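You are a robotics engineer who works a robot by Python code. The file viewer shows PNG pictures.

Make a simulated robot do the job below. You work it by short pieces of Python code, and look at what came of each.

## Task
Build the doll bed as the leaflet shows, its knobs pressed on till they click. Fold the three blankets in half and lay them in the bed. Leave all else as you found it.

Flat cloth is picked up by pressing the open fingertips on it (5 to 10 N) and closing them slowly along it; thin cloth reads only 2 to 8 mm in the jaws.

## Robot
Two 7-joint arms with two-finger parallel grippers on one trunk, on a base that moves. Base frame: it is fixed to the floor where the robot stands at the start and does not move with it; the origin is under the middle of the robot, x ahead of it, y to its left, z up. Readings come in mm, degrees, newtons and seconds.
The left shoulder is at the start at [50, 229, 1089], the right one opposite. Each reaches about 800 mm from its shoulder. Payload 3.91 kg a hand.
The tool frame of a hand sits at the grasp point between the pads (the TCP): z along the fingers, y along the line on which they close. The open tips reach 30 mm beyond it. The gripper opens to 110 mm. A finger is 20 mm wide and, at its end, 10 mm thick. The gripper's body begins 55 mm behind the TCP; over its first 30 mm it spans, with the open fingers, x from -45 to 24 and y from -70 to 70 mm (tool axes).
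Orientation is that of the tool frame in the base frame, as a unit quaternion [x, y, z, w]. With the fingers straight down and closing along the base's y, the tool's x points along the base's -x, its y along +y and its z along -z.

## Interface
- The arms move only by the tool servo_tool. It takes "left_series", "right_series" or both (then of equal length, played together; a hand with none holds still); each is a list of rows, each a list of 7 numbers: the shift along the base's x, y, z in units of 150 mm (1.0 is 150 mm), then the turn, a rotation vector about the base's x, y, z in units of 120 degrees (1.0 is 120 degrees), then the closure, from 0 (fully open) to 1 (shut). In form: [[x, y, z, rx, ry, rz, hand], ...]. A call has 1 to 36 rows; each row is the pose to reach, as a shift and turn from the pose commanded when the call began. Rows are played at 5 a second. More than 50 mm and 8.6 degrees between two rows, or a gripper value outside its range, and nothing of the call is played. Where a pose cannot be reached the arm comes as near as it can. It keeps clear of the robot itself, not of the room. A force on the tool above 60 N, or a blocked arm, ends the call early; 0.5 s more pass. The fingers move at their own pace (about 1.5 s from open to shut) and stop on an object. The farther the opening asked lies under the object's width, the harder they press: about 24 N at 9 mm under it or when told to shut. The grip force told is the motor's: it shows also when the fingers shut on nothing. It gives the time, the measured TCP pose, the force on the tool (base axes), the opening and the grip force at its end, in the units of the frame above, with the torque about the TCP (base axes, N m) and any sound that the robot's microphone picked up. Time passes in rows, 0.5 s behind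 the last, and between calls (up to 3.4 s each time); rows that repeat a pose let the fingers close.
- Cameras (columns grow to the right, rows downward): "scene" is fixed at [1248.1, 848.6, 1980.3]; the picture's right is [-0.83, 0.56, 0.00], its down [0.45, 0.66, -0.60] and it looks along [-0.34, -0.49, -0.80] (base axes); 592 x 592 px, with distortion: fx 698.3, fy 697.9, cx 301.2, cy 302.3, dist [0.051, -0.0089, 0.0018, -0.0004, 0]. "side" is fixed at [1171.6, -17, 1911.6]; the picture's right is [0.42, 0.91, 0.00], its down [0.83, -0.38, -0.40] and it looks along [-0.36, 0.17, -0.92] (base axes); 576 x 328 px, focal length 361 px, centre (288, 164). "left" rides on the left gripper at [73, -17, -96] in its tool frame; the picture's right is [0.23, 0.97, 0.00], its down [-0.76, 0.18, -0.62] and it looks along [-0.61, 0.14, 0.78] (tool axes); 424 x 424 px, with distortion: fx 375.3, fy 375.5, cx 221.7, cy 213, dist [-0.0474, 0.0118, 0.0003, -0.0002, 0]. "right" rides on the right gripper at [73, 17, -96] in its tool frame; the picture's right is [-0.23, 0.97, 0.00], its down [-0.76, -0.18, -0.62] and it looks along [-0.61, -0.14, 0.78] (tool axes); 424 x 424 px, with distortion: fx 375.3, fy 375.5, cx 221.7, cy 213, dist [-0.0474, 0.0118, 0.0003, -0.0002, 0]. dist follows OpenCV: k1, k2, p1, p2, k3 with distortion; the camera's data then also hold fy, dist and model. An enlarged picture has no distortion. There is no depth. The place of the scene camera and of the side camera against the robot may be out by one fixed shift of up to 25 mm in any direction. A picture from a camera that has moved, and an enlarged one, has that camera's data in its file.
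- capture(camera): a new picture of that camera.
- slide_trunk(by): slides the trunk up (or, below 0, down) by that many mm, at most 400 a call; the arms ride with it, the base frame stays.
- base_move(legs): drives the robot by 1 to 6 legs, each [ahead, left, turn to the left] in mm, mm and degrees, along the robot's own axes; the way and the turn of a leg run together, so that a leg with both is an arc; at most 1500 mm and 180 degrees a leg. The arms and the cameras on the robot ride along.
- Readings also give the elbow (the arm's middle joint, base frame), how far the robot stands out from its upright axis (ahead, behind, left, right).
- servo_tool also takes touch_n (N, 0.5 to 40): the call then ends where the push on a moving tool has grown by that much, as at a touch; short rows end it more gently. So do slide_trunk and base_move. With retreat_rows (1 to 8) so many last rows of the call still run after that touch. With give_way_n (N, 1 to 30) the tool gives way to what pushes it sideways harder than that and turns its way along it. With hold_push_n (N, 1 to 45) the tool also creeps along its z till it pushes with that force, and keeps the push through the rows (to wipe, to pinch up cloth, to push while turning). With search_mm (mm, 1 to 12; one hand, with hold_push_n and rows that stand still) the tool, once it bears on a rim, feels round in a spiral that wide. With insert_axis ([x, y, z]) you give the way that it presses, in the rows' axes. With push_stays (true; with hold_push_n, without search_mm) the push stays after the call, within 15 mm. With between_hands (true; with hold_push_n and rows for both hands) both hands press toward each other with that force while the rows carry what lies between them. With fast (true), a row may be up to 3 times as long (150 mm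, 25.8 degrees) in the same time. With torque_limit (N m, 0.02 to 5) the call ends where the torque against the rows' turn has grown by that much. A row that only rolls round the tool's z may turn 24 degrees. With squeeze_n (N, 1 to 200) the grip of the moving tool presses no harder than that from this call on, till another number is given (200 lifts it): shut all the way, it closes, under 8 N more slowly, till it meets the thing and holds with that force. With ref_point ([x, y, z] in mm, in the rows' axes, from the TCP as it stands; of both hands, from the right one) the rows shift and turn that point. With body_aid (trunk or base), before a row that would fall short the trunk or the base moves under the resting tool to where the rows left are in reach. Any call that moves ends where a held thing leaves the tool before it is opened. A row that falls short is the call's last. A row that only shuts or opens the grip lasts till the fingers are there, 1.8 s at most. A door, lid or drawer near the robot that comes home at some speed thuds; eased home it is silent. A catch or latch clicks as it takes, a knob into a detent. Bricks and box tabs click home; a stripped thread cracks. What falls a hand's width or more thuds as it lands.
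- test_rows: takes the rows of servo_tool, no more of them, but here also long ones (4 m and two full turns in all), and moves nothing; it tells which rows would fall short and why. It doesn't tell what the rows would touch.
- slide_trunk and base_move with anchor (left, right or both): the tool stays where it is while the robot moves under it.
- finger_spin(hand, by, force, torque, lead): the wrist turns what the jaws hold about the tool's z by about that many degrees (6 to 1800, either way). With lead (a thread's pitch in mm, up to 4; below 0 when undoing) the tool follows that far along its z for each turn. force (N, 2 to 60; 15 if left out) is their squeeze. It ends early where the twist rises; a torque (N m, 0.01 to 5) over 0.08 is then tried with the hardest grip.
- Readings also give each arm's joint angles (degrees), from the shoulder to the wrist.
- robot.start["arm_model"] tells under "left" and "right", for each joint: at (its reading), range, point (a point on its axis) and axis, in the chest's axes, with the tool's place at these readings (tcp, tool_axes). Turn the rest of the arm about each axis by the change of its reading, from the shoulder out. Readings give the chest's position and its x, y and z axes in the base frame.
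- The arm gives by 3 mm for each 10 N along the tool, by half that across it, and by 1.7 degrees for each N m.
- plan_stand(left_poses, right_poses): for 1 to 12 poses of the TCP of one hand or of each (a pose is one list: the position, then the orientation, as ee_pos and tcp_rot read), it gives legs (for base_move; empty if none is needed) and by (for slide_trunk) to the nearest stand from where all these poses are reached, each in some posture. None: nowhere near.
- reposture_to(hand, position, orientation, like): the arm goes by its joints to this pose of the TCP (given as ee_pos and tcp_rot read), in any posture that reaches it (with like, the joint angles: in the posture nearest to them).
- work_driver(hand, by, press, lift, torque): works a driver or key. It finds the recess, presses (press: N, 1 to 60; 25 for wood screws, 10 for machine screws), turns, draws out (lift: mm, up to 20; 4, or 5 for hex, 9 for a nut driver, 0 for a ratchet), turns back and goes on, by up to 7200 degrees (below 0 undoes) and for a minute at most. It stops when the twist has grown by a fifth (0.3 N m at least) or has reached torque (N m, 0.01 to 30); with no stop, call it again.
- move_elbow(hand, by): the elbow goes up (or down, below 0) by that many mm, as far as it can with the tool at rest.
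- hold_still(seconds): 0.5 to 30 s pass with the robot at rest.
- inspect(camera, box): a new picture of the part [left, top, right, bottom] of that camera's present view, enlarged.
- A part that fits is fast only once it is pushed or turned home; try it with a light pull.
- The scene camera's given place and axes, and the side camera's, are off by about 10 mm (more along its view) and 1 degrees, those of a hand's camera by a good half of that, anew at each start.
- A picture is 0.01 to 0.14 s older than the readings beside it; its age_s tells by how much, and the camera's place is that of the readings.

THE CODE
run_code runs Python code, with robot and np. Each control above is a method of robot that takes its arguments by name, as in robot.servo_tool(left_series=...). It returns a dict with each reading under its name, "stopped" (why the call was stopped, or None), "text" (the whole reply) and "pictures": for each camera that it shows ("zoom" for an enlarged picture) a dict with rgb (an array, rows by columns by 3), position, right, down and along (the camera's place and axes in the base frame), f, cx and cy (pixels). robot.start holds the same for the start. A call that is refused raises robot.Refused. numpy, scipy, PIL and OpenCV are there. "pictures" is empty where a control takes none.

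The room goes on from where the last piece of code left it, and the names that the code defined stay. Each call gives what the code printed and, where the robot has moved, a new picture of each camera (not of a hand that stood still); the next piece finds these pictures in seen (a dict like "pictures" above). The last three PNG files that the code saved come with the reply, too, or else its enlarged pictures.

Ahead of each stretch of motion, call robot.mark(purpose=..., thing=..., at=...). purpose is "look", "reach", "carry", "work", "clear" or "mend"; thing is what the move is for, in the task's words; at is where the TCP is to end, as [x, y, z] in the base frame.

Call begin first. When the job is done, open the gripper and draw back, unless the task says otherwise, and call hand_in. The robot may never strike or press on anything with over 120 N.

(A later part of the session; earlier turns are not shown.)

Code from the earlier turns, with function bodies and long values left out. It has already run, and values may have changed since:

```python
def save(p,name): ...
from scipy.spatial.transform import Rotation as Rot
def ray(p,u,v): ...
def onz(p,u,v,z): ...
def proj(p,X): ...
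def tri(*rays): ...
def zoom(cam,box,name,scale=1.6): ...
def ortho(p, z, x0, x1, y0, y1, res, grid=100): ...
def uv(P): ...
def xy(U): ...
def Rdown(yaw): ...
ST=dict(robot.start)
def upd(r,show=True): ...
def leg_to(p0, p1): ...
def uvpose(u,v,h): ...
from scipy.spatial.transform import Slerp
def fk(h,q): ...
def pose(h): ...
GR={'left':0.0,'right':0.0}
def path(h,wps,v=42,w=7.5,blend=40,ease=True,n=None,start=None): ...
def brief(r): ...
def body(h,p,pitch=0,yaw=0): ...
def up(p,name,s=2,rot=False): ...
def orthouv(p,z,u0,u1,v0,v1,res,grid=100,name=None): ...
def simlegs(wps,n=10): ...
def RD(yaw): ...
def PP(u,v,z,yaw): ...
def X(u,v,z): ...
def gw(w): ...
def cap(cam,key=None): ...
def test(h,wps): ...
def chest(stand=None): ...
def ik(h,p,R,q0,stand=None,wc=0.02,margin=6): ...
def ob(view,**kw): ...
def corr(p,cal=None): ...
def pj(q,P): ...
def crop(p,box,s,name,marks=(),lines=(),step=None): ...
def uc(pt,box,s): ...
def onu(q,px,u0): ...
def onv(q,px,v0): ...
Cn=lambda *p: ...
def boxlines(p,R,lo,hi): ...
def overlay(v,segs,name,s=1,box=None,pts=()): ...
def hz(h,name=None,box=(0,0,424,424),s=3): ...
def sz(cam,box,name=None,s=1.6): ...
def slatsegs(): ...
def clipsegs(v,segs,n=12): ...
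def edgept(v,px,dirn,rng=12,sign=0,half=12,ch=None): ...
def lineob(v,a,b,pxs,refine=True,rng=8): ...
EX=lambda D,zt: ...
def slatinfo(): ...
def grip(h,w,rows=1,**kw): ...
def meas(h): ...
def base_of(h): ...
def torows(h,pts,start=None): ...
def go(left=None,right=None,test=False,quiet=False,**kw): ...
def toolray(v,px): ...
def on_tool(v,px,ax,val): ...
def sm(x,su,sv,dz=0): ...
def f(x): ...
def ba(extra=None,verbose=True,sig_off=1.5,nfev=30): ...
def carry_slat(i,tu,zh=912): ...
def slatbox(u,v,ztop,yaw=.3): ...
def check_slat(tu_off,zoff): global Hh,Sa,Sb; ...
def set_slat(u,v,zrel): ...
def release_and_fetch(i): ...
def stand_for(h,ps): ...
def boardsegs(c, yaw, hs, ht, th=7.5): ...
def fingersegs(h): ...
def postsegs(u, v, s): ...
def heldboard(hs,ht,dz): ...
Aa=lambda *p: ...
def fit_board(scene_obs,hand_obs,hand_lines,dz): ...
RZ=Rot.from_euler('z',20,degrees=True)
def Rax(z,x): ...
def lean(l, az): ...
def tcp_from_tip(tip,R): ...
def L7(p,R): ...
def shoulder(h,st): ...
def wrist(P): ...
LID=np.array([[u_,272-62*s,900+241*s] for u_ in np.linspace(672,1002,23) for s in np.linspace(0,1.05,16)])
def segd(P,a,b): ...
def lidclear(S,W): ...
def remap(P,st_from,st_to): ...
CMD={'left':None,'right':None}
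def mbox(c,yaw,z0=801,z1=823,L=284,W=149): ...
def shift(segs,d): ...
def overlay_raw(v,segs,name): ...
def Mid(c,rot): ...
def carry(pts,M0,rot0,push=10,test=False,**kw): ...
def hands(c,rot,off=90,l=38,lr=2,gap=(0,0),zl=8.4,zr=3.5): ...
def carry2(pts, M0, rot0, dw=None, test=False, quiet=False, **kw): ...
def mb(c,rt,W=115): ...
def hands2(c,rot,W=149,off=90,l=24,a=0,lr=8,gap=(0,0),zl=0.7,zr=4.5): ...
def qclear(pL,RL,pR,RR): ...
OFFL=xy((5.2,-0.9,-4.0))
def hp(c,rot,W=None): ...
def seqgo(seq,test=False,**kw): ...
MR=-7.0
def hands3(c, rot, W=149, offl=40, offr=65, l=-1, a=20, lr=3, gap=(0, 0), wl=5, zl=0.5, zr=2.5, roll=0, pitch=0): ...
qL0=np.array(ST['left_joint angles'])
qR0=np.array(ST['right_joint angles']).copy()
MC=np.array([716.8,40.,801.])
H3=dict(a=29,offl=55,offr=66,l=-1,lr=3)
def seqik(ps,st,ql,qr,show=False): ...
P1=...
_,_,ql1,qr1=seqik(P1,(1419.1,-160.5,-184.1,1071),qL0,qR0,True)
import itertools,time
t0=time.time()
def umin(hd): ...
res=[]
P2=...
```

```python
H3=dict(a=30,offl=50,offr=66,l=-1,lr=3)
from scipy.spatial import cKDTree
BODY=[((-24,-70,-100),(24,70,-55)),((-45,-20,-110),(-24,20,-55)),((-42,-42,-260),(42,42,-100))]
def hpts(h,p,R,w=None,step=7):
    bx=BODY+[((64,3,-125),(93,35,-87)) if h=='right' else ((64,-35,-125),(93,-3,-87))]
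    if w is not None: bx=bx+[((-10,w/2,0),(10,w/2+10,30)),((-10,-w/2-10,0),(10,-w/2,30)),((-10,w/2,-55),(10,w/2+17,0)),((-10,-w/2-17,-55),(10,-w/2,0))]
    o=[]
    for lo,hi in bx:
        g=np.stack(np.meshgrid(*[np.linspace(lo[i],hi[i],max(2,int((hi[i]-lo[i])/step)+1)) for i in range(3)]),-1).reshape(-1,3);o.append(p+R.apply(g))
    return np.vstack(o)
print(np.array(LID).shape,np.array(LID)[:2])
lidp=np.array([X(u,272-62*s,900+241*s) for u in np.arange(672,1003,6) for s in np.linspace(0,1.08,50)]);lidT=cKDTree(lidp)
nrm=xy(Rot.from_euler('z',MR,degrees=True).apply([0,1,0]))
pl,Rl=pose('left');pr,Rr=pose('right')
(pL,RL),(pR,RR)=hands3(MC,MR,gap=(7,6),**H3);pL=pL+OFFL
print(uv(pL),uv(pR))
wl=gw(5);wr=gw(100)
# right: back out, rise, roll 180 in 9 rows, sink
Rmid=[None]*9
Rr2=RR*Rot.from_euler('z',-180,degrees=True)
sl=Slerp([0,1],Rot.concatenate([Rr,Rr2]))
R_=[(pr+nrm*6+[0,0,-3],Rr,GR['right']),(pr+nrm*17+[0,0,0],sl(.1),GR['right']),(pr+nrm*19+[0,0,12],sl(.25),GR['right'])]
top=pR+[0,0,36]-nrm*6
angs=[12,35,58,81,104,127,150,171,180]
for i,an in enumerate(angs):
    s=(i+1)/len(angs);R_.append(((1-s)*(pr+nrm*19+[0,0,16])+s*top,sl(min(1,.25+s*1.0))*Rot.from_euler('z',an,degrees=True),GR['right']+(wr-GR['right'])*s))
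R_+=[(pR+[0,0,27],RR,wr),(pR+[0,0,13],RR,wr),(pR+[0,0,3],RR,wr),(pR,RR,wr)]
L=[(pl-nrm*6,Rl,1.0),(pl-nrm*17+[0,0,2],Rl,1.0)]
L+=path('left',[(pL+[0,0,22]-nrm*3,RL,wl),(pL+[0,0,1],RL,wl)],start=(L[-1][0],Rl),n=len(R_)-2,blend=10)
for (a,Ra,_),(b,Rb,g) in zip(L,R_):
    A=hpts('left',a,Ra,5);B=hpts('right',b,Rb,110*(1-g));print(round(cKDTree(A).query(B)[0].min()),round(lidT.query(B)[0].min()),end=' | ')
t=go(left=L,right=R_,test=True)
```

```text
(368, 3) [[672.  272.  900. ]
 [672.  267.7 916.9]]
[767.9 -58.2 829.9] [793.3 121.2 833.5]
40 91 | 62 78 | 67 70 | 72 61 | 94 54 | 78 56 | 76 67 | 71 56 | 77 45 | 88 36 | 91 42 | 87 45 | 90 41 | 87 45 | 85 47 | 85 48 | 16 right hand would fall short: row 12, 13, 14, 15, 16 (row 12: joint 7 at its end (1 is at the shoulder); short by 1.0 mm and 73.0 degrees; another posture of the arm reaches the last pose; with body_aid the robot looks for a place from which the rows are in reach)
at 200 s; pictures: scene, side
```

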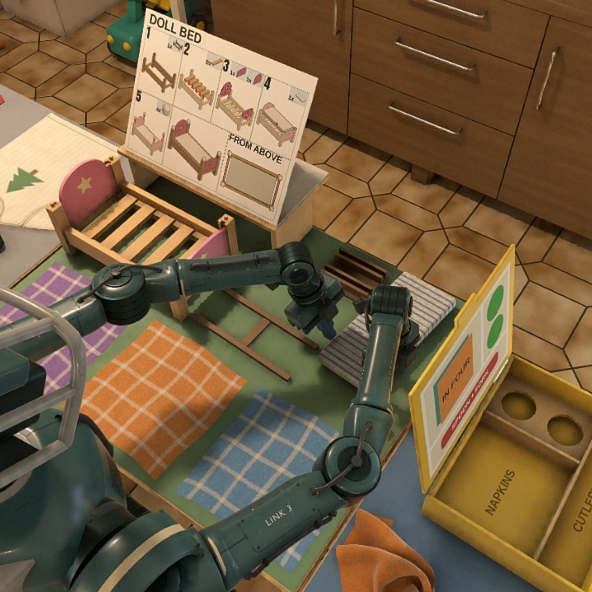

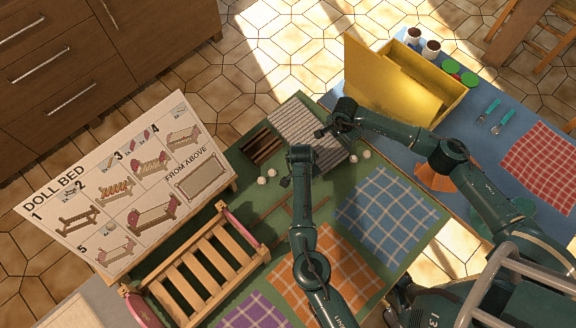

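```python
def torows(h,pts,start=None):
    p0,R0=base_of(h);rows=[];prev=np.zeros(3)
    for p,R,g in pts:
        rv=np.degrees((R*R0.inv()).as_rotvec());n=np.linalg.norm(rv)
        if n>1e-6:
            alt=rv*(n-360)/n
            if np.linalg.norm(alt-prev)<np.linalg.norm(rv-prev): rv=alt
        prev=rv;rows.append([float(x) for x in list((p-p0)/150)+list(rv/120)+[min(1,max(0,g))]])
    return rows
t=go(left=L,right=R_,test=True)
if 'every row' in t['text']:
    robot.mark(purpose='mend',thing='mattress',at=[float(x) for x in pR])
    try:
        go(left=L[:13],right=R_[:13])
        MY=sz('side',(245,80,375,195),None,1.6)
        MS=sz('scene',(290,250,470,420),None,1.6)
        dl=L[-1][0]-L[12][0];dr=R_[-1][0]-R_[12][0]
        for V,nm in((MY,'my.png'),(MS,'ms.png')): overlay(V,mbox(MC,MR)+shift(fingersegs('left'),dl-OFFL)+shift(fingersegs('right'),dr),nm)
        HR=hz('right',None,s=2);overlay(HR,mbox(MC,MR)+shift(fingersegs('right'),dr),'hr.png')
    except robot.Refused as e: print('REF',e)
```

```text
16 every row is in reach
REF row 4 steps farther than a row can; nothing moved
at 200 s; pictures: scene, side
```

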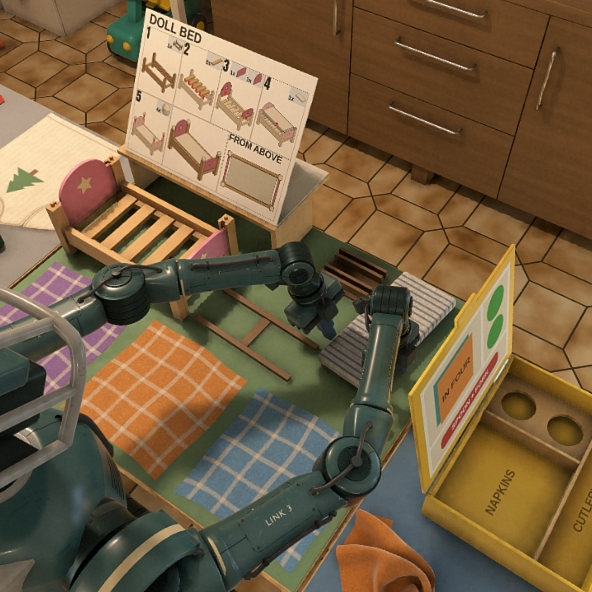

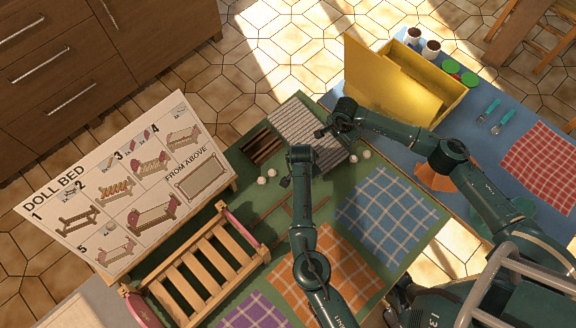

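```python
R_=[(pr+nrm*6+[0,0,-3],Rr,GR['right']),(pr+nrm*17+[0,0,0],sl(.1),GR['right']),(pr+nrm*19+[0,0,12],sl(.25),GR['right'])]
angs=[8,24,44,64,84,104,124,144,162,175,180]
for i,an in enumerate(angs):
    s=(i+1)/len(angs);R_.append(((1-s)*(pr+nrm*19+[0,0,17])+s*top,sl(min(1,.25+s*1.0))*Rot.from_euler('z',an,degrees=True),GR['right']+(wr-GR['right'])*s))
L=[(pl-nrm*6,Rl,1.0),(pl-nrm*17+[0,0,2],Rl,1.0)]
L+=path('left',[(pL+[0,0,24]-nrm*4,RL,wl)],start=(L[-1][0],Rl),n=len(R_)-2,blend=10)
t=go(left=L,right=R_,test=True)
if 'every row' in t['text']:
    robot.mark(purpose='mend',thing='mattress',at=[float(x) for x in pR])
    go(left=L,right=R_,fast=True)
    MY=sz('side',(245,80,375,195),None,1.6)
    MS=sz('scene',(290,250,470,420),None,1.6)
    dl=pL-pose('left')[0];dr=pR-pose('right')[0]
    for V,nm in((MY,'my.png'),(MS,'ms.png')): overlay(V,mbox(MC,MR)+shift(fingersegs('left'),dl-OFFL)+shift(fingersegs('right'),dr),nm)
    HR=hz('right',None,s=2);overlay(HR,mbox(MC,MR)+shift(fingersegs('right'),dr),'hr.png')
```

```text
14 every row is in reach
t=203.7 stopped=None
 left uv[766.9 -62.2 853.2] zax[-0.5, 0.039, -0.865] yax[-0.859, 0.108, 0.501] F[-0.  -0.1 -0.7] T[-0.04, 0.09, 0.04] w4.1 gf0.1 q[  88   -9 -102   40   73  -63  -36] elb[1057.  -294.3 1058.9]
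 right uv[792.5 116.  869.6] zax[0.006, 0.051, -0.999] yax[0.993, -0.122, 0.0] F[-0.1  0.1 -0.4] T[0.01, -0.01, 0.01] w100.1 gf0.1 q[  80   13  -59   33 -123   98  108] elb[1087.8  146.8 1031.1]
 base uv[1419.1 -160.5] hd -184.1 chest z 1072
 left joints allow a turn about the tool's z of: [130.0, -210.0] | right joints allow a turn about the tool's z of: [70.0, -280.0] | stops so far: 1
at 204 s; pictures: scene, right, left, side, my.png, ms.png, hr.png
```

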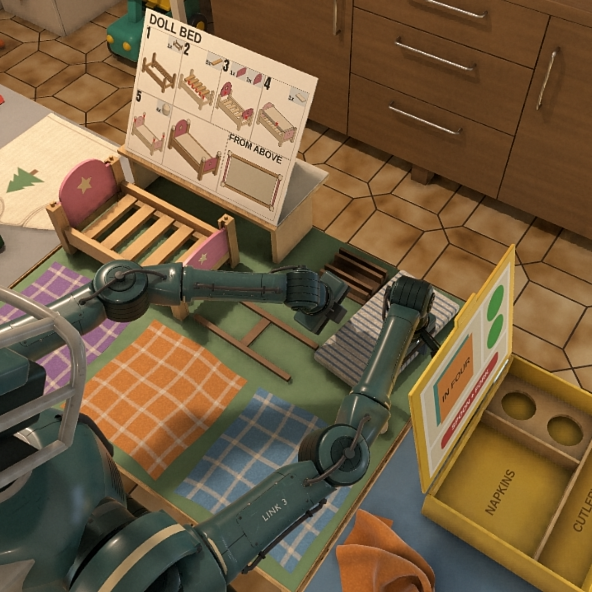

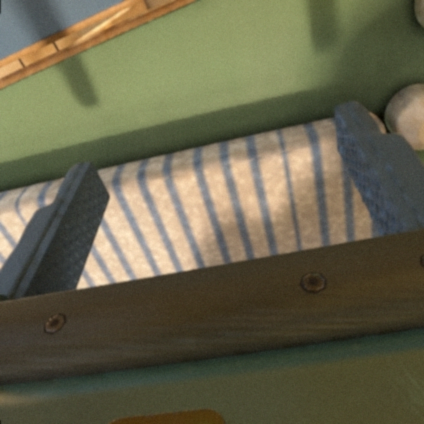

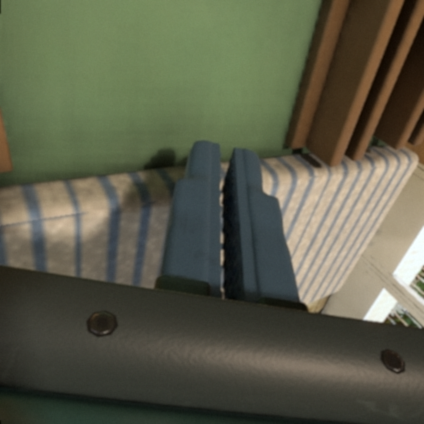

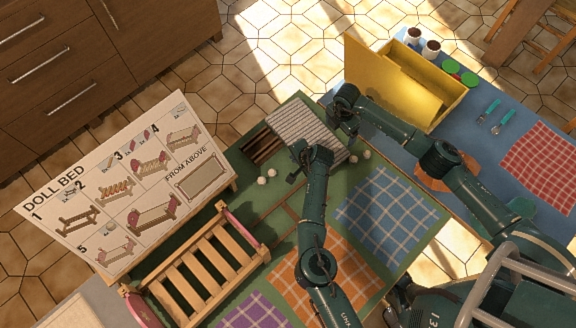

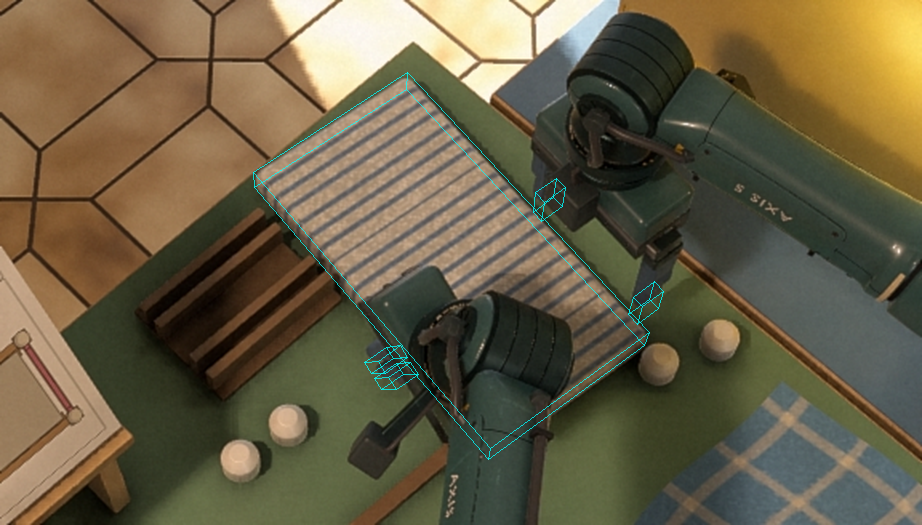

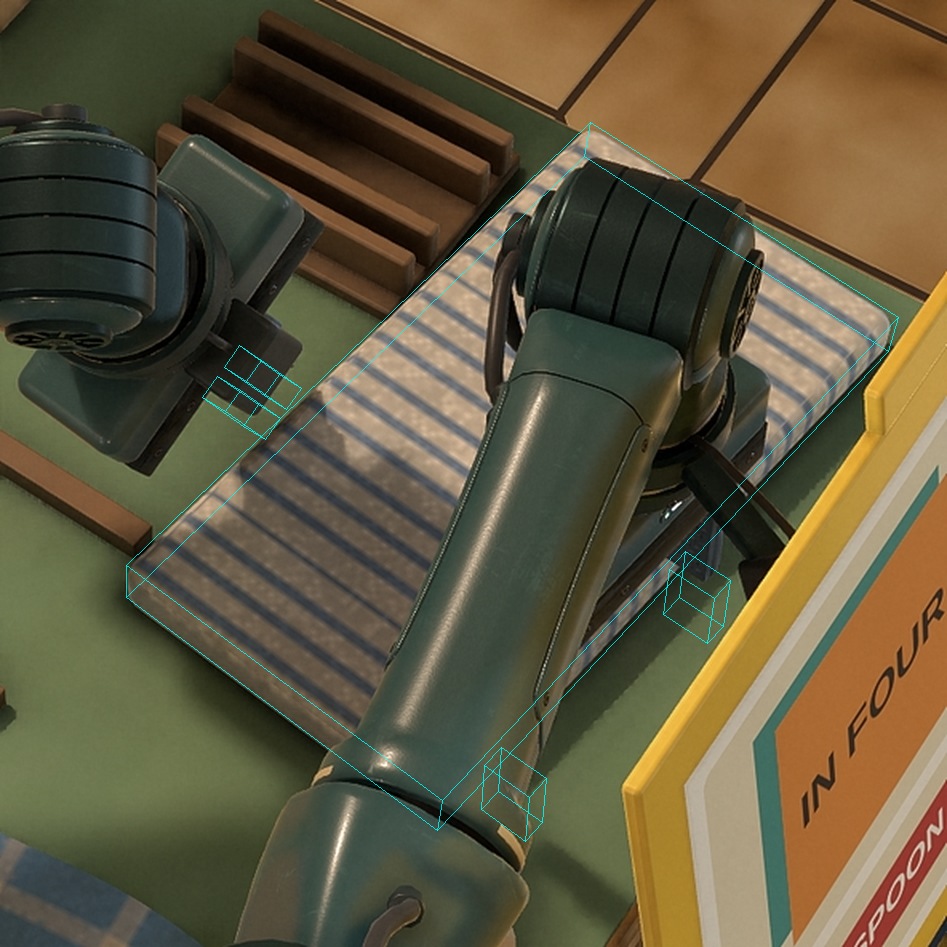

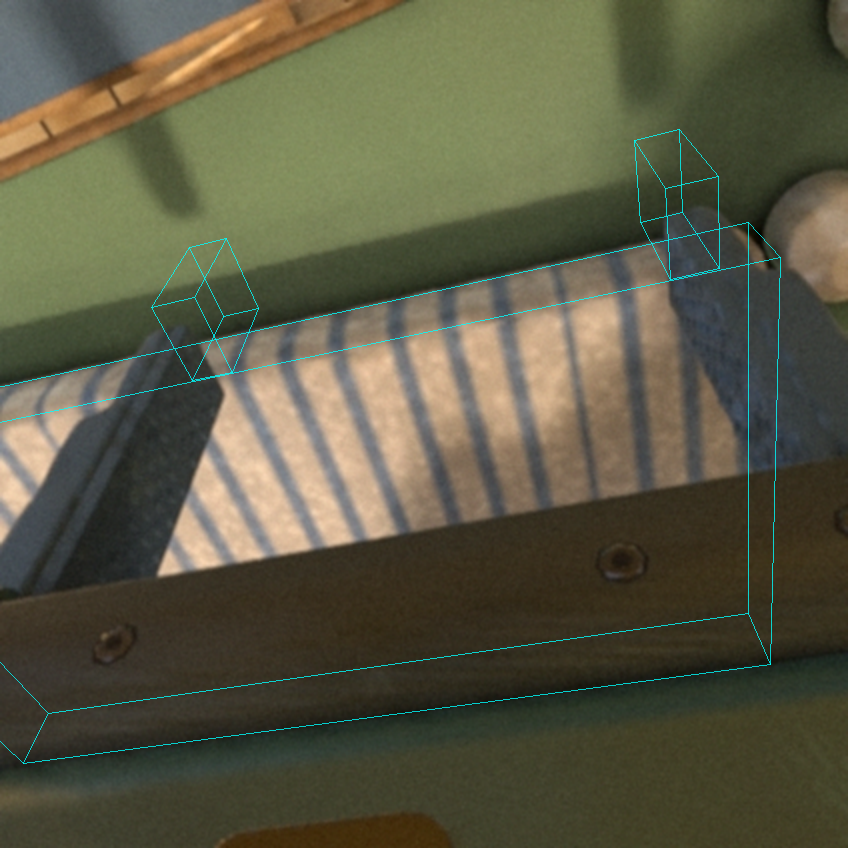

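```python
def seq3(seq,test=False,quiet=False,**kw):
    L=[];R_=[]
    for c,rt,W,ro,pi in seq:
        (a,Ra),(b,Rb)=hands3(c,rt,W=W,roll=ro,pitch=pi,**H3);L.append((a+OFFL,Ra,GR['left']));R_.append((b,Rb,GR['right']))
    r=go(left=L,right=R_,test=test,quiet=quiet,**kw)
    if not test and not r['stopped']: CMD['left']=L[-1][:2];CMD['right']=R_[-1][:2]
    return r
l=path('left',[(pL+[0,0,.7],RL,wl)],n=4);r_=path('right',[(pR+[0,0,28],RR,wr),(pR,RR,wr)],n=4,blend=8)
r=go(left=l,right=r_,touch_n=8)
if not r['stopped']:
    CMD['left']=CMD['right']=None
    sq=[(MC+[0,0,.7],MR,W,0,0) for W in (156,149,142,135,129,123,118,115,114)]+[(MC+[0,0,dz],MR,W,0,0) for dz,W in((2,113.5),(6,113),(12,112.5),(17,112),(20,112))]
    t=seq3(sq,test=True)
    if 'every row' in t['text']:
        robot.mark(purpose='carry',thing='mattress',at=[float(x) for x in hands3((832,-498.5,884),90,W=112,**H3)[1][0]])
        seq3(sq)
MY=sz('side',(245,80,375,195),None,1.6)
MS=sz('scene',(290,250,470,420),None,1.6)
for V,nm in((MY,'my.png'),(MS,'ms.png')): overlay(V,mb(MC+[0,0,20],MR,112)+shift(fingersegs('left'),-OFFL)+fingersegs('right'),nm)
HL=hz('left','hl.png',(0,0,424,424),2)
```

```text
t=205.6 stopped=None
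 left uv[768.  -57.7 831.3] zax[-0.493, 0.046, -0.869] yax[-0.862, 0.105, 0.495] F[-0.  -0.4 -0.2] T[0.01, 0.06, 0.03] w4.1 gf0.0 q[  86  -11 -102   37   72  -61  -37] elb[1061.1 -286.3 1044.8]
 right uv[792.9 120.2 833.2] zax[0.007, 0.054, -0.999] yax[0.993, -0.121, 0.0] F[ 0.1 -0.   0.3] T[0.0, 0.0, -0.01] w100.1 gf0.0 q[  78   13  -59   31 -123   94  107] elb[1090.   147.1 1016. ]
 base uv[1419.1 -160.5] hd -184.1 chest z 1072
 left joints allow a turn about the tool's z of: [130.0, -210.0] | right joints allow a turn about the tool's z of: [70.0, -280.0] | stops so far: 1
14 every row is in reach
t=208.8 stopped=None
 left uv[770.4 -35.3 849.6] zax[-0.507, 0.039, -0.861] yax[-0.855, 0.105, 0.508] F[-1.5 -4.4 -0.6] T[-0.1, 0.07, 0.06] w3.8 gf0.0 q[  87  -16 -100   32   72  -63  -38] elb[1070.  -261.7 1049.9]
 right uv[791.7  99.8 852.9] zax[0.011, 0.058, -0.998] yax[0.992, -0.123, 0.004] F[ 1.5  3.7 -0.2] T[0.1, -0.05, 0.07] w100.3 gf1.3 q[  80   11  -60   31 -123   96  109] elb[1085.9  135.7 1026.1]
 base uv[1419.1 -160.5] hd -184.1 chest z 1072
 left joints allow a turn about the tool's z of: [130.0, -210.0] | right joints allow a turn about the tool's z of: [60.0, -280.0] | stops so far: 1
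at 209 s; pictures: scene, right, left, side, my.png, ms.png, hl.png
```

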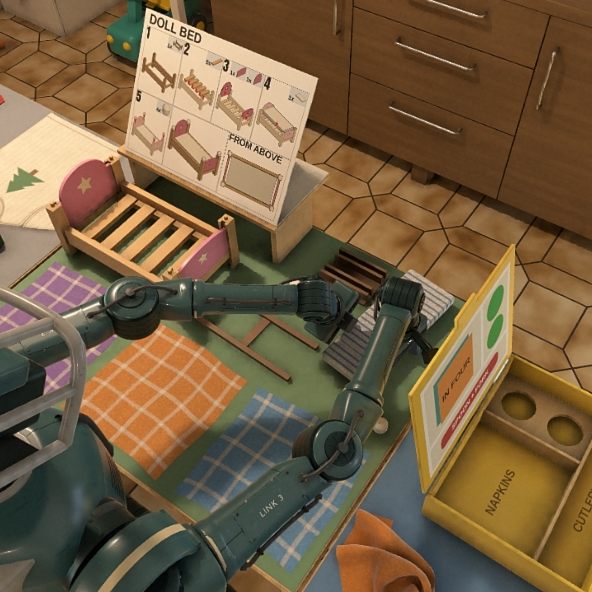

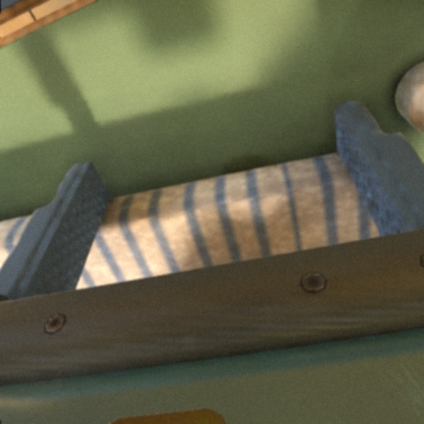

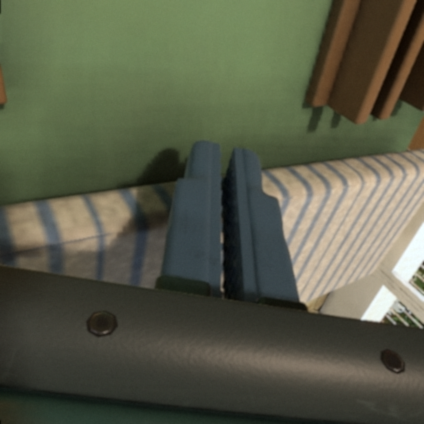

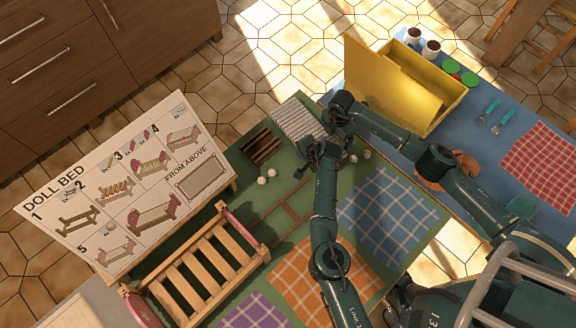

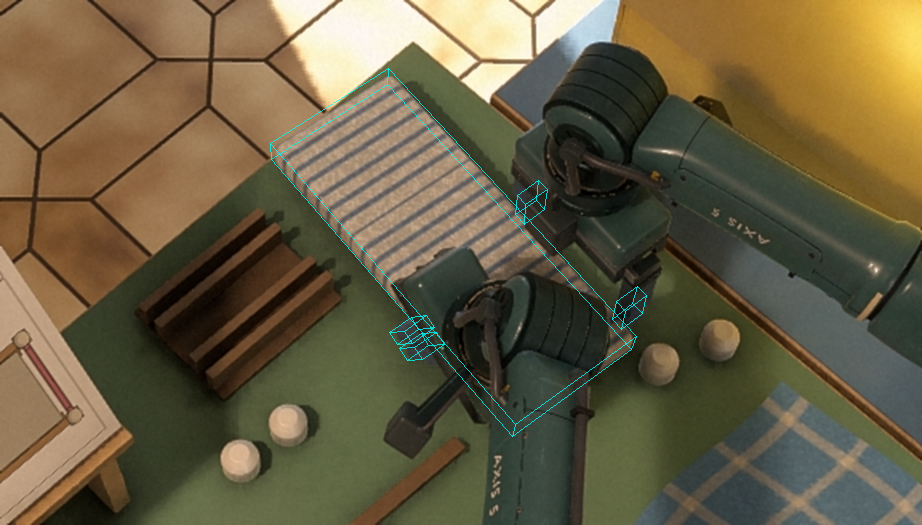

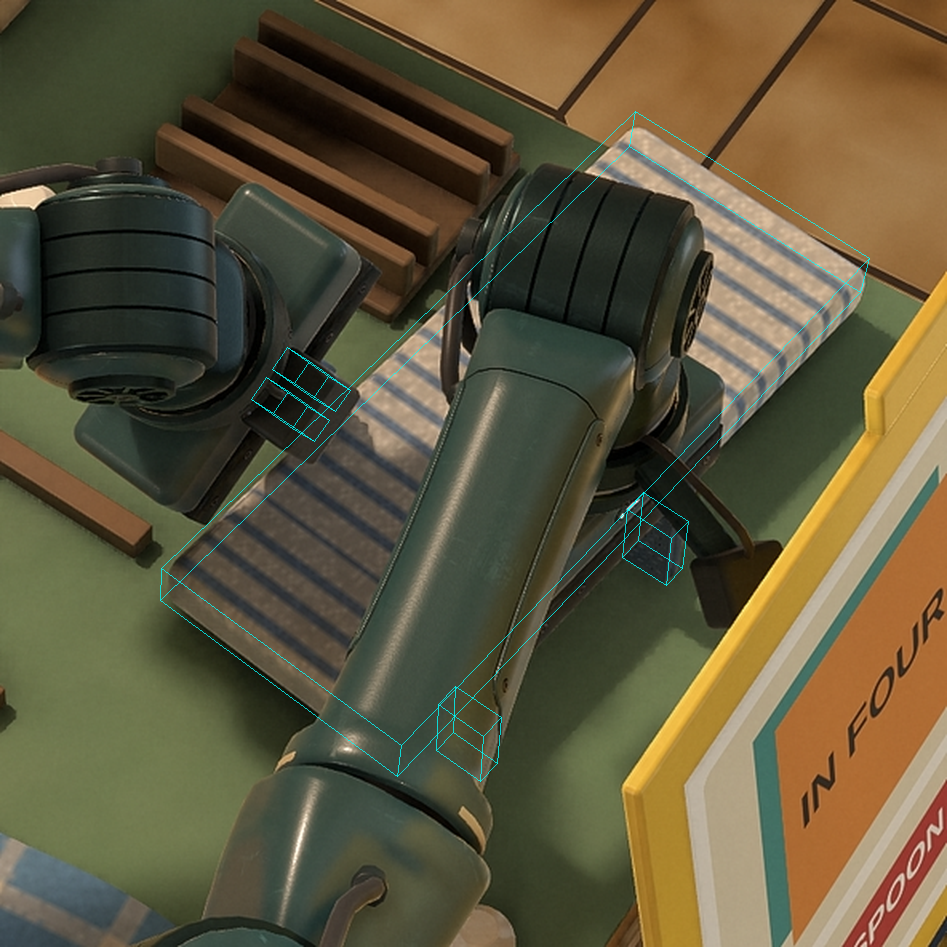

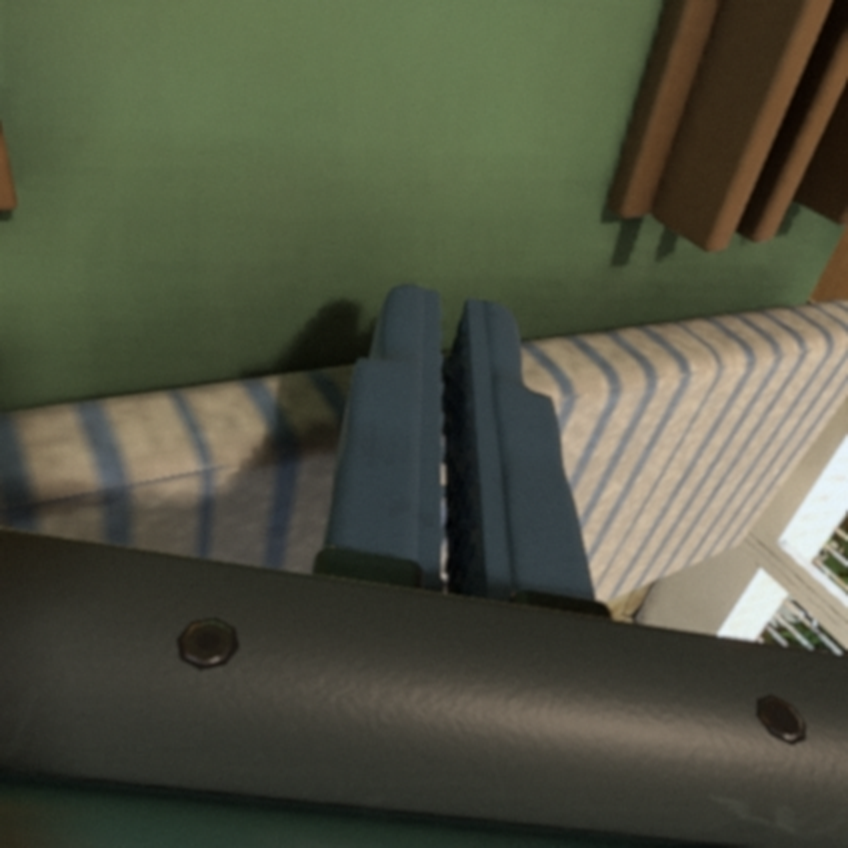

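```python
S3=sz('scene',(305,320,375,395),'s3.png',1.5)
S5=sz('scene',(395,265,470,335),'s5.png',1.5)
Y3=sz('side',(258,85,318,130),'y3.png',1.6)
```

```text
at 209 s; pictures: s3.png, s5.png, y3.png
```

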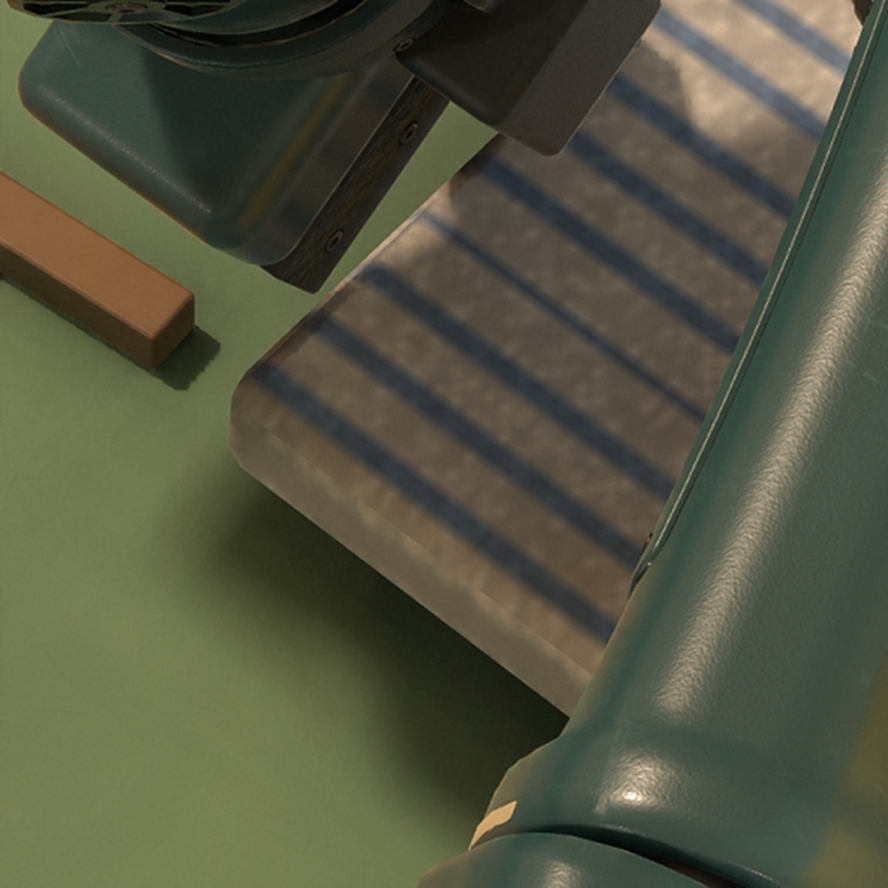

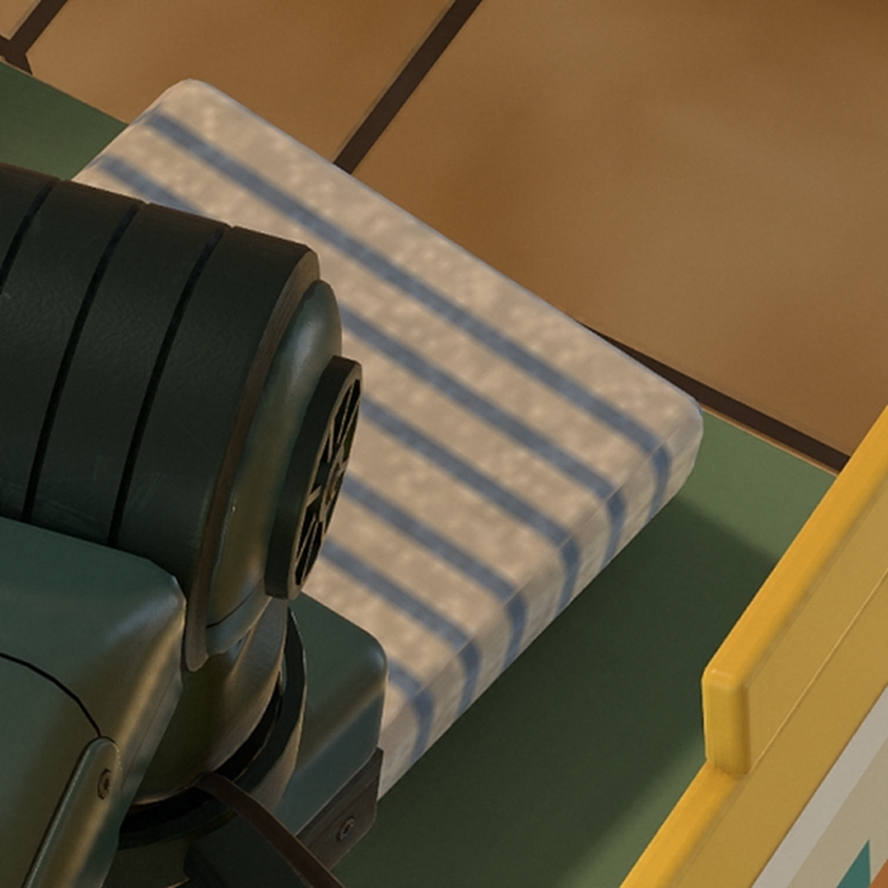

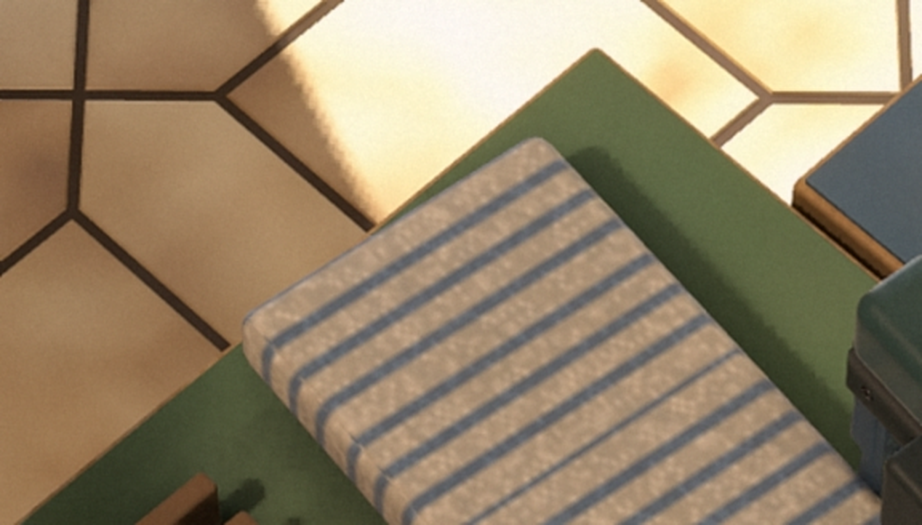

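```python
for nm,A_,ps,B_,py in [('stripe1 -v top far',S5,(150,119),Y3,(270,346)),('stripe1 +v top far',S5,(660,447),Y3,(562,165)),('far -v top',S5,(192,81),Y3,(246,322)),('far +v top',S5,(694,402),Y3,(539,140))]:
    P,e=tri(ray(corr(A_),*ps),ray(corr(B_),*py));print(nm,uv(P),e)
q=corr(S3)
for z in (835,840,845): print(z,[uv(onz(q,*p,z)).round(1).tolist() for p in((240,385),(420,207))])
```

```text
stripe1 -v top far [582.1   3.7 837.9] [0.3, 0.3]
stripe1 +v top far [595.9 111.2 836.5] [0.9, 0.9]
far -v top [570.1   5.  836.7] [0.8, 0.8]
far +v top [585.3 111.8 838.1] [1.0, 1.0]
835 [[845.5, -32.9, 835.0], [799.6, -27.8, 835.0]]
840 [[848.2, -31.1, 840.0], [802.5, -26.1, 840.0]]
845 [[850.9, -29.4, 845.0], [805.4, -24.4, 845.0]]
at 209 s; pictures: none, as the robot has not moved
```

```python
def links(h,q,stand=None):
    c,Rc=chest(stand);t,M,pts=fk(h,q);return [Rc.apply(p)+c for p in pts],Rc.apply(t)+c
def segseg(a,b,c,d):
    s=np.linspace(0,1,25)[:,None];return cKDTree(a+(b-a)*s).query(c+(d-c)*s)[0].min()
def armclear(ql,qr,stand=None):
    PL,tl=links('left',ql,stand);PR,tr=links('right',qr,stand)
    SL=[(PL[3],PL[5]),(PL[5],PL[5]+(tl-PL[5])*.6)];SR=[(PR[3],PR[5]),(PR[5],PR[5]+(tr-PR[5])*.6)]
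    return [round(segseg(*a,*b)) for a in SL for b in SR]
print([uv(p).round() for p in links('left',np.array(ST['left_joint angles']))[0]])
print('now',armclear(np.array(ST['left_joint angles']),np.array(ST['right_joint angles'])))
def interp_seq(keys,v=22,w=4.0):
    K=np.array([list(c)+[rt,W,ro,pi] for c,rt,W,ro,pi in keys],float)
    d=np.r_[0,np.cumsum(np.maximum(np.linalg.norm(np.diff(K[:,:3],axis=0),axis=1)/v,np.abs(np.diff(K[:,3]))/w)+1e-3)]
    from scipy.interpolate import PchipInterpolator
    f=PchipInterpolator(d,K);N=int(np.ceil(d[-1]+2.2));wts=np.ones(N);wts[0]=.3;wts[1]=.7;wts[-1]=.25;wts[-2]=.6
    return [(k[:3],k[3],k[4],k[5],k[6]) for k in f(np.cumsum(wts)/wts.sum()*d[-1])]
keys=[(MC+[0,0,20],MR,112,0,0),((725,36,862),-2,111,1,0),((750,15,915),14,110,4,0),((785,-15,955),38,109,8,0),((812,-36,968),62,108,11,0)]
sq=interp_seq(keys)
ql,qr=np.array(ST['left_joint angles']),np.array(ST['right_joint angles'])
for k in sq[::3]+sq[-1:]:
    w,mq,ql,qr=seqik([k],None,ql,qr);print(np.round(k[0]),round(k[1]),w,np.round(ql),np.round(qr),armclear(ql,qr))
t=seq3(sq,test=True)
```

```text
[array([1359., -319., 1072.]), array([1355., -384., 1072.]), array([1267., -353., 1066.]), array([1070., -262., 1051.]), array([ 994., -200., 1040.]), array([ 867.,  -43., 1014.]), array([839., -41., 966.])]
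now [144, 154, 144, 136]
[718.  40. 828.] -6 0.0 [ 85. -16. -91.  31.  64. -66. -39.] [ 88.  13. -92.  32. -92.  89. 111.] [143, 150, 143, 131]
[730.  32. 877.] 1 0.0 [ 90. -12. -90.  42.  63. -75. -26.] [ 100.   13. -114.   36.  -72.   87.  105.] [137, 150, 137, 131]
[749.  16. 913.] 13 0.0 [ 96. -10. -94.  52.  68. -82.  -8.] [ 105.   14. -115.   40.  -72.   89.   96.] [125, 150, 125, 131]
[766.   1. 937.] 25 0.0 [ 103.  -11. -101.   56.   78.  -85.    8.] [ 108.   14. -115.   44.  -72.   89.   87.] [111, 150, 111, 132]
[782. -13. 953.] 36 0.0 [ 108.  -14. -106.   56.   86.  -87.   21.] [ 111.   14. -115.   47.  -73.   88.   78.] [96, 150, 96, 132]
[796. -24. 962.] 47 0.0 [ 112.  -19. -110.   53.   93.  -90.   31.] [ 112.   14. -114.   49.  -73.   86.   69.] [78, 150, 78, 132]
[809. -34. 968.] 59 0.0 [ 109.  -23. -107.   45.   90.  -98.   40.] [ 113.   14. -114.   50.  -74.   84.   59.] [60, 150, 60, 132]
[812. -36. 968.] 62 1.7 [ 100.  -23.  -90.   43.   70. -107.   41.] [ 113.   14. -113.   51.  -74.   83.   57.] [57, 150, 57, 133]
21 left hand would fall short: row 18 (row 18: the arm would meet the other arm; short by 7.0 mm and 5.0 degrees; another posture of the arm reaches the last pose; with body_aid the robot looks for a place from which the rows are in reach)
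right hand would fall short: row 18 (row 18: the arm would meet the other arm; short by 3.0 mm and 3.0 degrees; another posture of the arm reaches the last pose; with body_aid the robot looks for a place from which the rows are in reach)
at 209 s; pictures: scene, side
```

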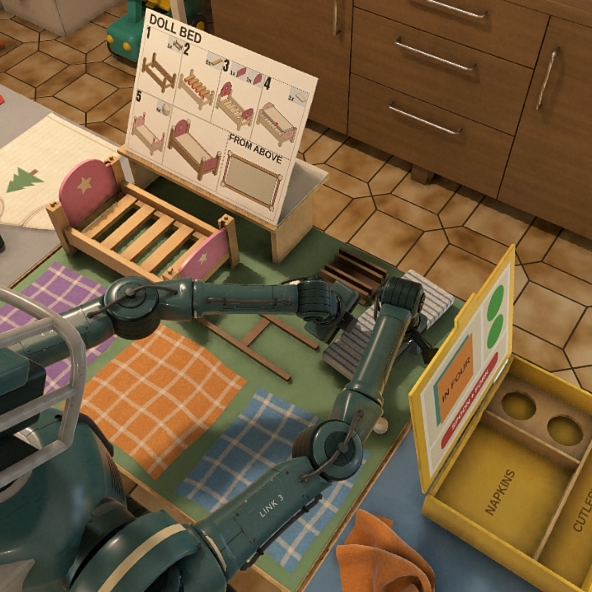

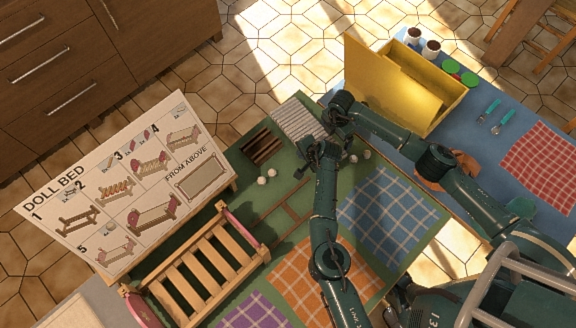

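```python
def hands4(c,rot,W,roll,pitch,a,offl=50,offr=66,l=-1,lr=3):
    Rm=Rot.from_euler('z',rot,degrees=True)*Rot.from_euler('y',pitch,degrees=True)*Rot.from_euler('x',roll,degrees=True);Rw=RZ*Rm*RZ.inv()
    Rr=Rax(lean(lr,-90),[0,1,0]);Rl=RZ*Rot.from_euler('y',a,degrees=True)*RZ.inv()*Rax(lean(l,-90),[0,-1,0])
    d=15.2
    tr=np.array(c)+Rm.apply([offr,W/2+10+18*np.sin(np.radians(lr)),2.5])
    tl=np.array(c)+Rm.apply([offl-d*np.sin(np.radians(a)),-W/2-10,20.05-d*np.cos(np.radians(a))])
    return (tcp_from_tip(tl,Rw*Rl)+OFFL,Rw*Rl),(tcp_from_tip(tr,Rw*Rr),Rw*Rr)
print(uv(hands4(MC+[0,0,20],MR,112,0,0,30)[0][0]-CMD['left'][0]))
def seqik(ps,st,ql,qr,show=False):
    worst=0;mq=99;mc=999
    for k in ps:
        (a,Ra),(b,Rb)=hands4(*k)
        ql,e1,el=ik('left',a,Ra,ql,stand=st);qr,e2,er=ik('right',b,Rb,qr,stand=st)
        worst=max(worst,e1,e2);mq=min(mq,ql[3],qr[3]);ac=armclear(ql,qr,st);mc=min(mc,min(ac))
        if show: print('  ',np.round(k[0]),np.round(k[1:]),'L',np.round(ql),round(e1,1),'R',np.round(qr),round(e2,1),ac)
    return round(worst,1),round(mq),mc,ql,qr
res=[]
for ro,a_ in itertools.product((3,8),(0,8)):
  P2=[((832,-498.5,884),90,108,ro,-3,a_),((832,-498.5,884),90,152,ro,-3,a_)]
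  for v0,hd in itertools.product((-260,-290,-320,-350),(-144,-150,-156,-162)):
    st=(umin(hd),v0,hd,1100)
    w,mq,mc,ql,qr=seqik(P2,st,ql1,qr1);res.append((w,-mq,mc,ro,a_,st,np.round(ql),np.round(qr)))
res.sort(key=lambda x:(round(x[0]),x[1]))
for r in res[:14]: print(r)
```

```text
[-0.  0. -0.]
(np.float64(0.0), -48, 108, 8, 0, (1426.2, -350, -156, 1100), array([ 91.,  -5., -93.,  65.,  89., -81.,  46.]), array([ 100.,   16., -111.,   48.,  -81.,   79.,   54.]))
(np.float64(0.0), -48, 93, 8, 8, (1426.2, -350, -156, 1100), array([ 95., -10., -98.,  62.,  90., -83.,  48.]), array([ 100.,   16., -111.,   48.,  -81.,   79.,   54.]))
(np.float64(0.0), -46, 111, 8, 0, (1428.75, -320, -150, 1100), array([ 91., -11., -92.,  56.,  90., -81.,  38.]), array([ 101.,   22., -112.,   51.,  -82.,   79.,   58.]))
(np.float64(0.0), -43, 112, 8, 0, (1428.75, -350, -150, 1100), array([ 91., -15., -92.,  54.,  90., -81.,  39.]), array([ 102.,   28., -112.,   58.,  -84.,   79.,   59.]))
(np.float64(0.0), -43, 97, 8, 8, (1428.75, -320, -150, 1100), array([ 93., -15., -97.,  54.,  89., -83.,  40.]), array([ 101.,   22., -112.,   51.,  -82.,   79.,   58.]))
(np.float64(0.0), -42, 110, 8, 0, (1428.75, -290, -150, 1100), array([ 91.,  -7., -92.,  58.,  90., -81.,  35.]), array([  99.,   15., -112.,   42.,  -80.,   80.,   55.]))
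(np.float64(0.0), -42, 96, 8, 8, (1428.75, -290, -150, 1100), array([ 93., -11., -97.,  56.,  89., -83.,  39.]), array([  99.,   15., -112.,   42.,  -80.,   80.,   55.]))
(np.float64(0.0), -38, 107, 8, 0, (1426.2, -320, -156, 1100), array([ 91.,  -1., -93.,  67.,  90., -80.,  44.]), array([  98.,   10., -109.,   38.,  -81.,   81.,   51.]))
(np.float64(0.0), -38, 91, 8, 8, (1426.2, -320, -156, 1100), array([ 95.,  -5., -99.,  65.,  90., -83.,  47.]), array([  98.,   10., -109.,   38.,  -81.,   81.,   51.]))
(np.float64(0.0), -37, 102, 3, 0, (1426.2, -350, -156, 1100), array([ 94.,  -9., -97.,  57.,  99., -82.,  41.]), array([  98.,   12., -113.,   37.,  -75.,   82.,   47.]))
(np.float64(0.0), -37, 84, 3, 8, (1426.2, -350, -156, 1100), array([  97.,  -13., -102.,   54.,   99.,  -85.,   42.]), array([  98.,   12., -113.,   37.,  -75.,   82.,   47.]))
(np.float64(0.0), -33, 106, 3, 0, (1428.75, -320, -150, 1100), array([ 94., -15., -97.,  47., 100., -83.,  32.]), array([  99.,   18., -113.,   42.,  -76.,   82.,   51.]))
(np.float64(0.0), -33, 103, 8, 0, (1423.65, -350, -162, 1100), array([ 92.,   4., -94.,  74.,  89., -80.,  52.]), array([  96.,    4., -105.,   33.,  -85.,   82.,   47.]))
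(np.float64(0.0), -33, 85, 8, 8, (1423.65, -350, -162, 1100), array([  96.,   -1., -100.,   71.,   91.,  -82.,   54.]), array([  96.,    4., -105.,   33.,  -85.,   82.,   47.]))
at 209 s; pictures: none, as the robot has not moved
```

```python
SP=np.array([1419.1,-160.5,-184.1]);SQ=np.array([1427,-335,-154.])
def remap2(c,rot,A,B):
    d=Rot.from_euler('z',B[2]-A[2],degrees=True).apply([c[0]-A[0],c[1]-A[1],0]);return (B[0]+d[0],B[1]+d[1]),rot+B[2]-A[2]
cP,rP=remap2((836,-472),90,SQ,SP);print(cP,rP)
def interp4(keys,v=22,w=4.0,ease=True):
    K=np.array([list(k[0])+list(k[1:]) for k in keys],float)
    d=np.r_[0,np.cumsum(np.maximum.reduce([np.linalg.norm(np.diff(K[:,:3],axis=0),axis=1)/v,np.abs(np.diff(K[:,3]))/w,np.abs(np.diff(K[:,7]))/w*1.5])+1e-3)]
    from scipy.interpolate import PchipInterpolator
    f=PchipInterpolator(d,K);N=int(np.ceil(d[-1]+2.2));wts=np.ones(N);wts[0]=.3;wts[1]=.7;wts[-1]=.25;wts[-2]=.6
    return [(k[:3],)+tuple(k[3:]) for k in f(np.cumsum(wts)/wts.sum()*d[-1])]
def seq4(seq,test=False,quiet=False,**kw):
    L=[];R_=[]
    for k in seq:
        (a,Ra),(b,Rb)=hands4(*k);L.append((a,Ra,GR['left']));R_.append((b,Rb,GR['right']))
    r=go(left=L,right=R_,test=test,quiet=quiet,**kw)
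    if not test and not r['stopped']: CMD['left']=L[-1][:2];CMD['right']=R_[-1][:2]
    return r
keys=[(MC+[0,0,20],MR,112,0,0,30),((730,32,850),0,111,1,0,27),((758,8,864),14,110,3,0,18),((788,-18,870),36,109,5,0,8),((cP[0],cP[1],872),rP,108,6,0,0)]
sq=interp4(keys)
seqik(sq[::3]+sq[-1:],None,np.array(ST['left_joint angles']),np.array(ST['right_joint angles']),True)
t=seq4(sq,test=True)
```

```text
(np.float64(839.0885394524589), np.float64(17.367101043189734)) 59.900000000000006
   [719.  39. 827.] [ -6. 112.   0.   0.  30.] L [ 85. -16. -91.  31.  64. -67. -38.] 0.0 R [ 89.  13. -94.  32. -90.  88. 111.] 0.0 [142, 149, 142, 131]
   [740.  24. 857.] [  5. 111.   2.   0.  24.] L [ 88. -13. -90.  40.  67. -78. -25.] 0.0 R [  98.   16. -110.   41.  -76.   85.  105.] 0.0 [131, 139, 131, 129]
   [762.   4. 865.] [ 17. 110.   3.   0.  17.] L [ 92. -11. -95.  45.  80. -82. -11.] 0.0 R [ 101.   17. -113.   48.  -75.   83.   98.] 0.0 [122, 127, 122, 126]
   [778. -14. 869.] [ 29. 109.   4.   0.  11.] L [ 95.  -9. -98.  49.  89. -83.   2.] 0.0 R [ 102.   16. -113.   50.  -76.   82.   88.] 0.0 [115, 122, 115, 122]
   [796. -17. 871.] [ 41. 109.   5.   0.   6.] L [ 96. -10. -99.  51.  94. -83.  15.] 0.0 R [ 102.   18. -112.   53.  -78.   81.   78.] 0.0 [112, 119, 112, 119]
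   [821.  -1. 872.] [ 53. 108.   6.   0.   2.] L [ 96. -13. -98.  50.  96. -83.  29.] 0.0 R [ 103.   23. -112.   59.  -79.   79.   67.] 0.0 [109, 119, 109, 119]
   [839.  17. 872.] [ 60. 108.   6.   0.   0.] L [ 95. -18. -97.  46.  96. -83.  38.] 0.0 R [ 104.   27. -112.   63.  -80.   78.   60.] 0.0 [107, 120, 107, 120]
   [839.  17. 872.] [ 60. 108.   6.   0.   0.] L [ 95. -18. -97.  46.  96. -83.  38.] 0.0 R [ 104.   27. -112.   63.  -80.   78.   60.] 0.0 [107, 120, 107, 120]
19 every row is in reach
at 209 s; pictures: scene, side
```

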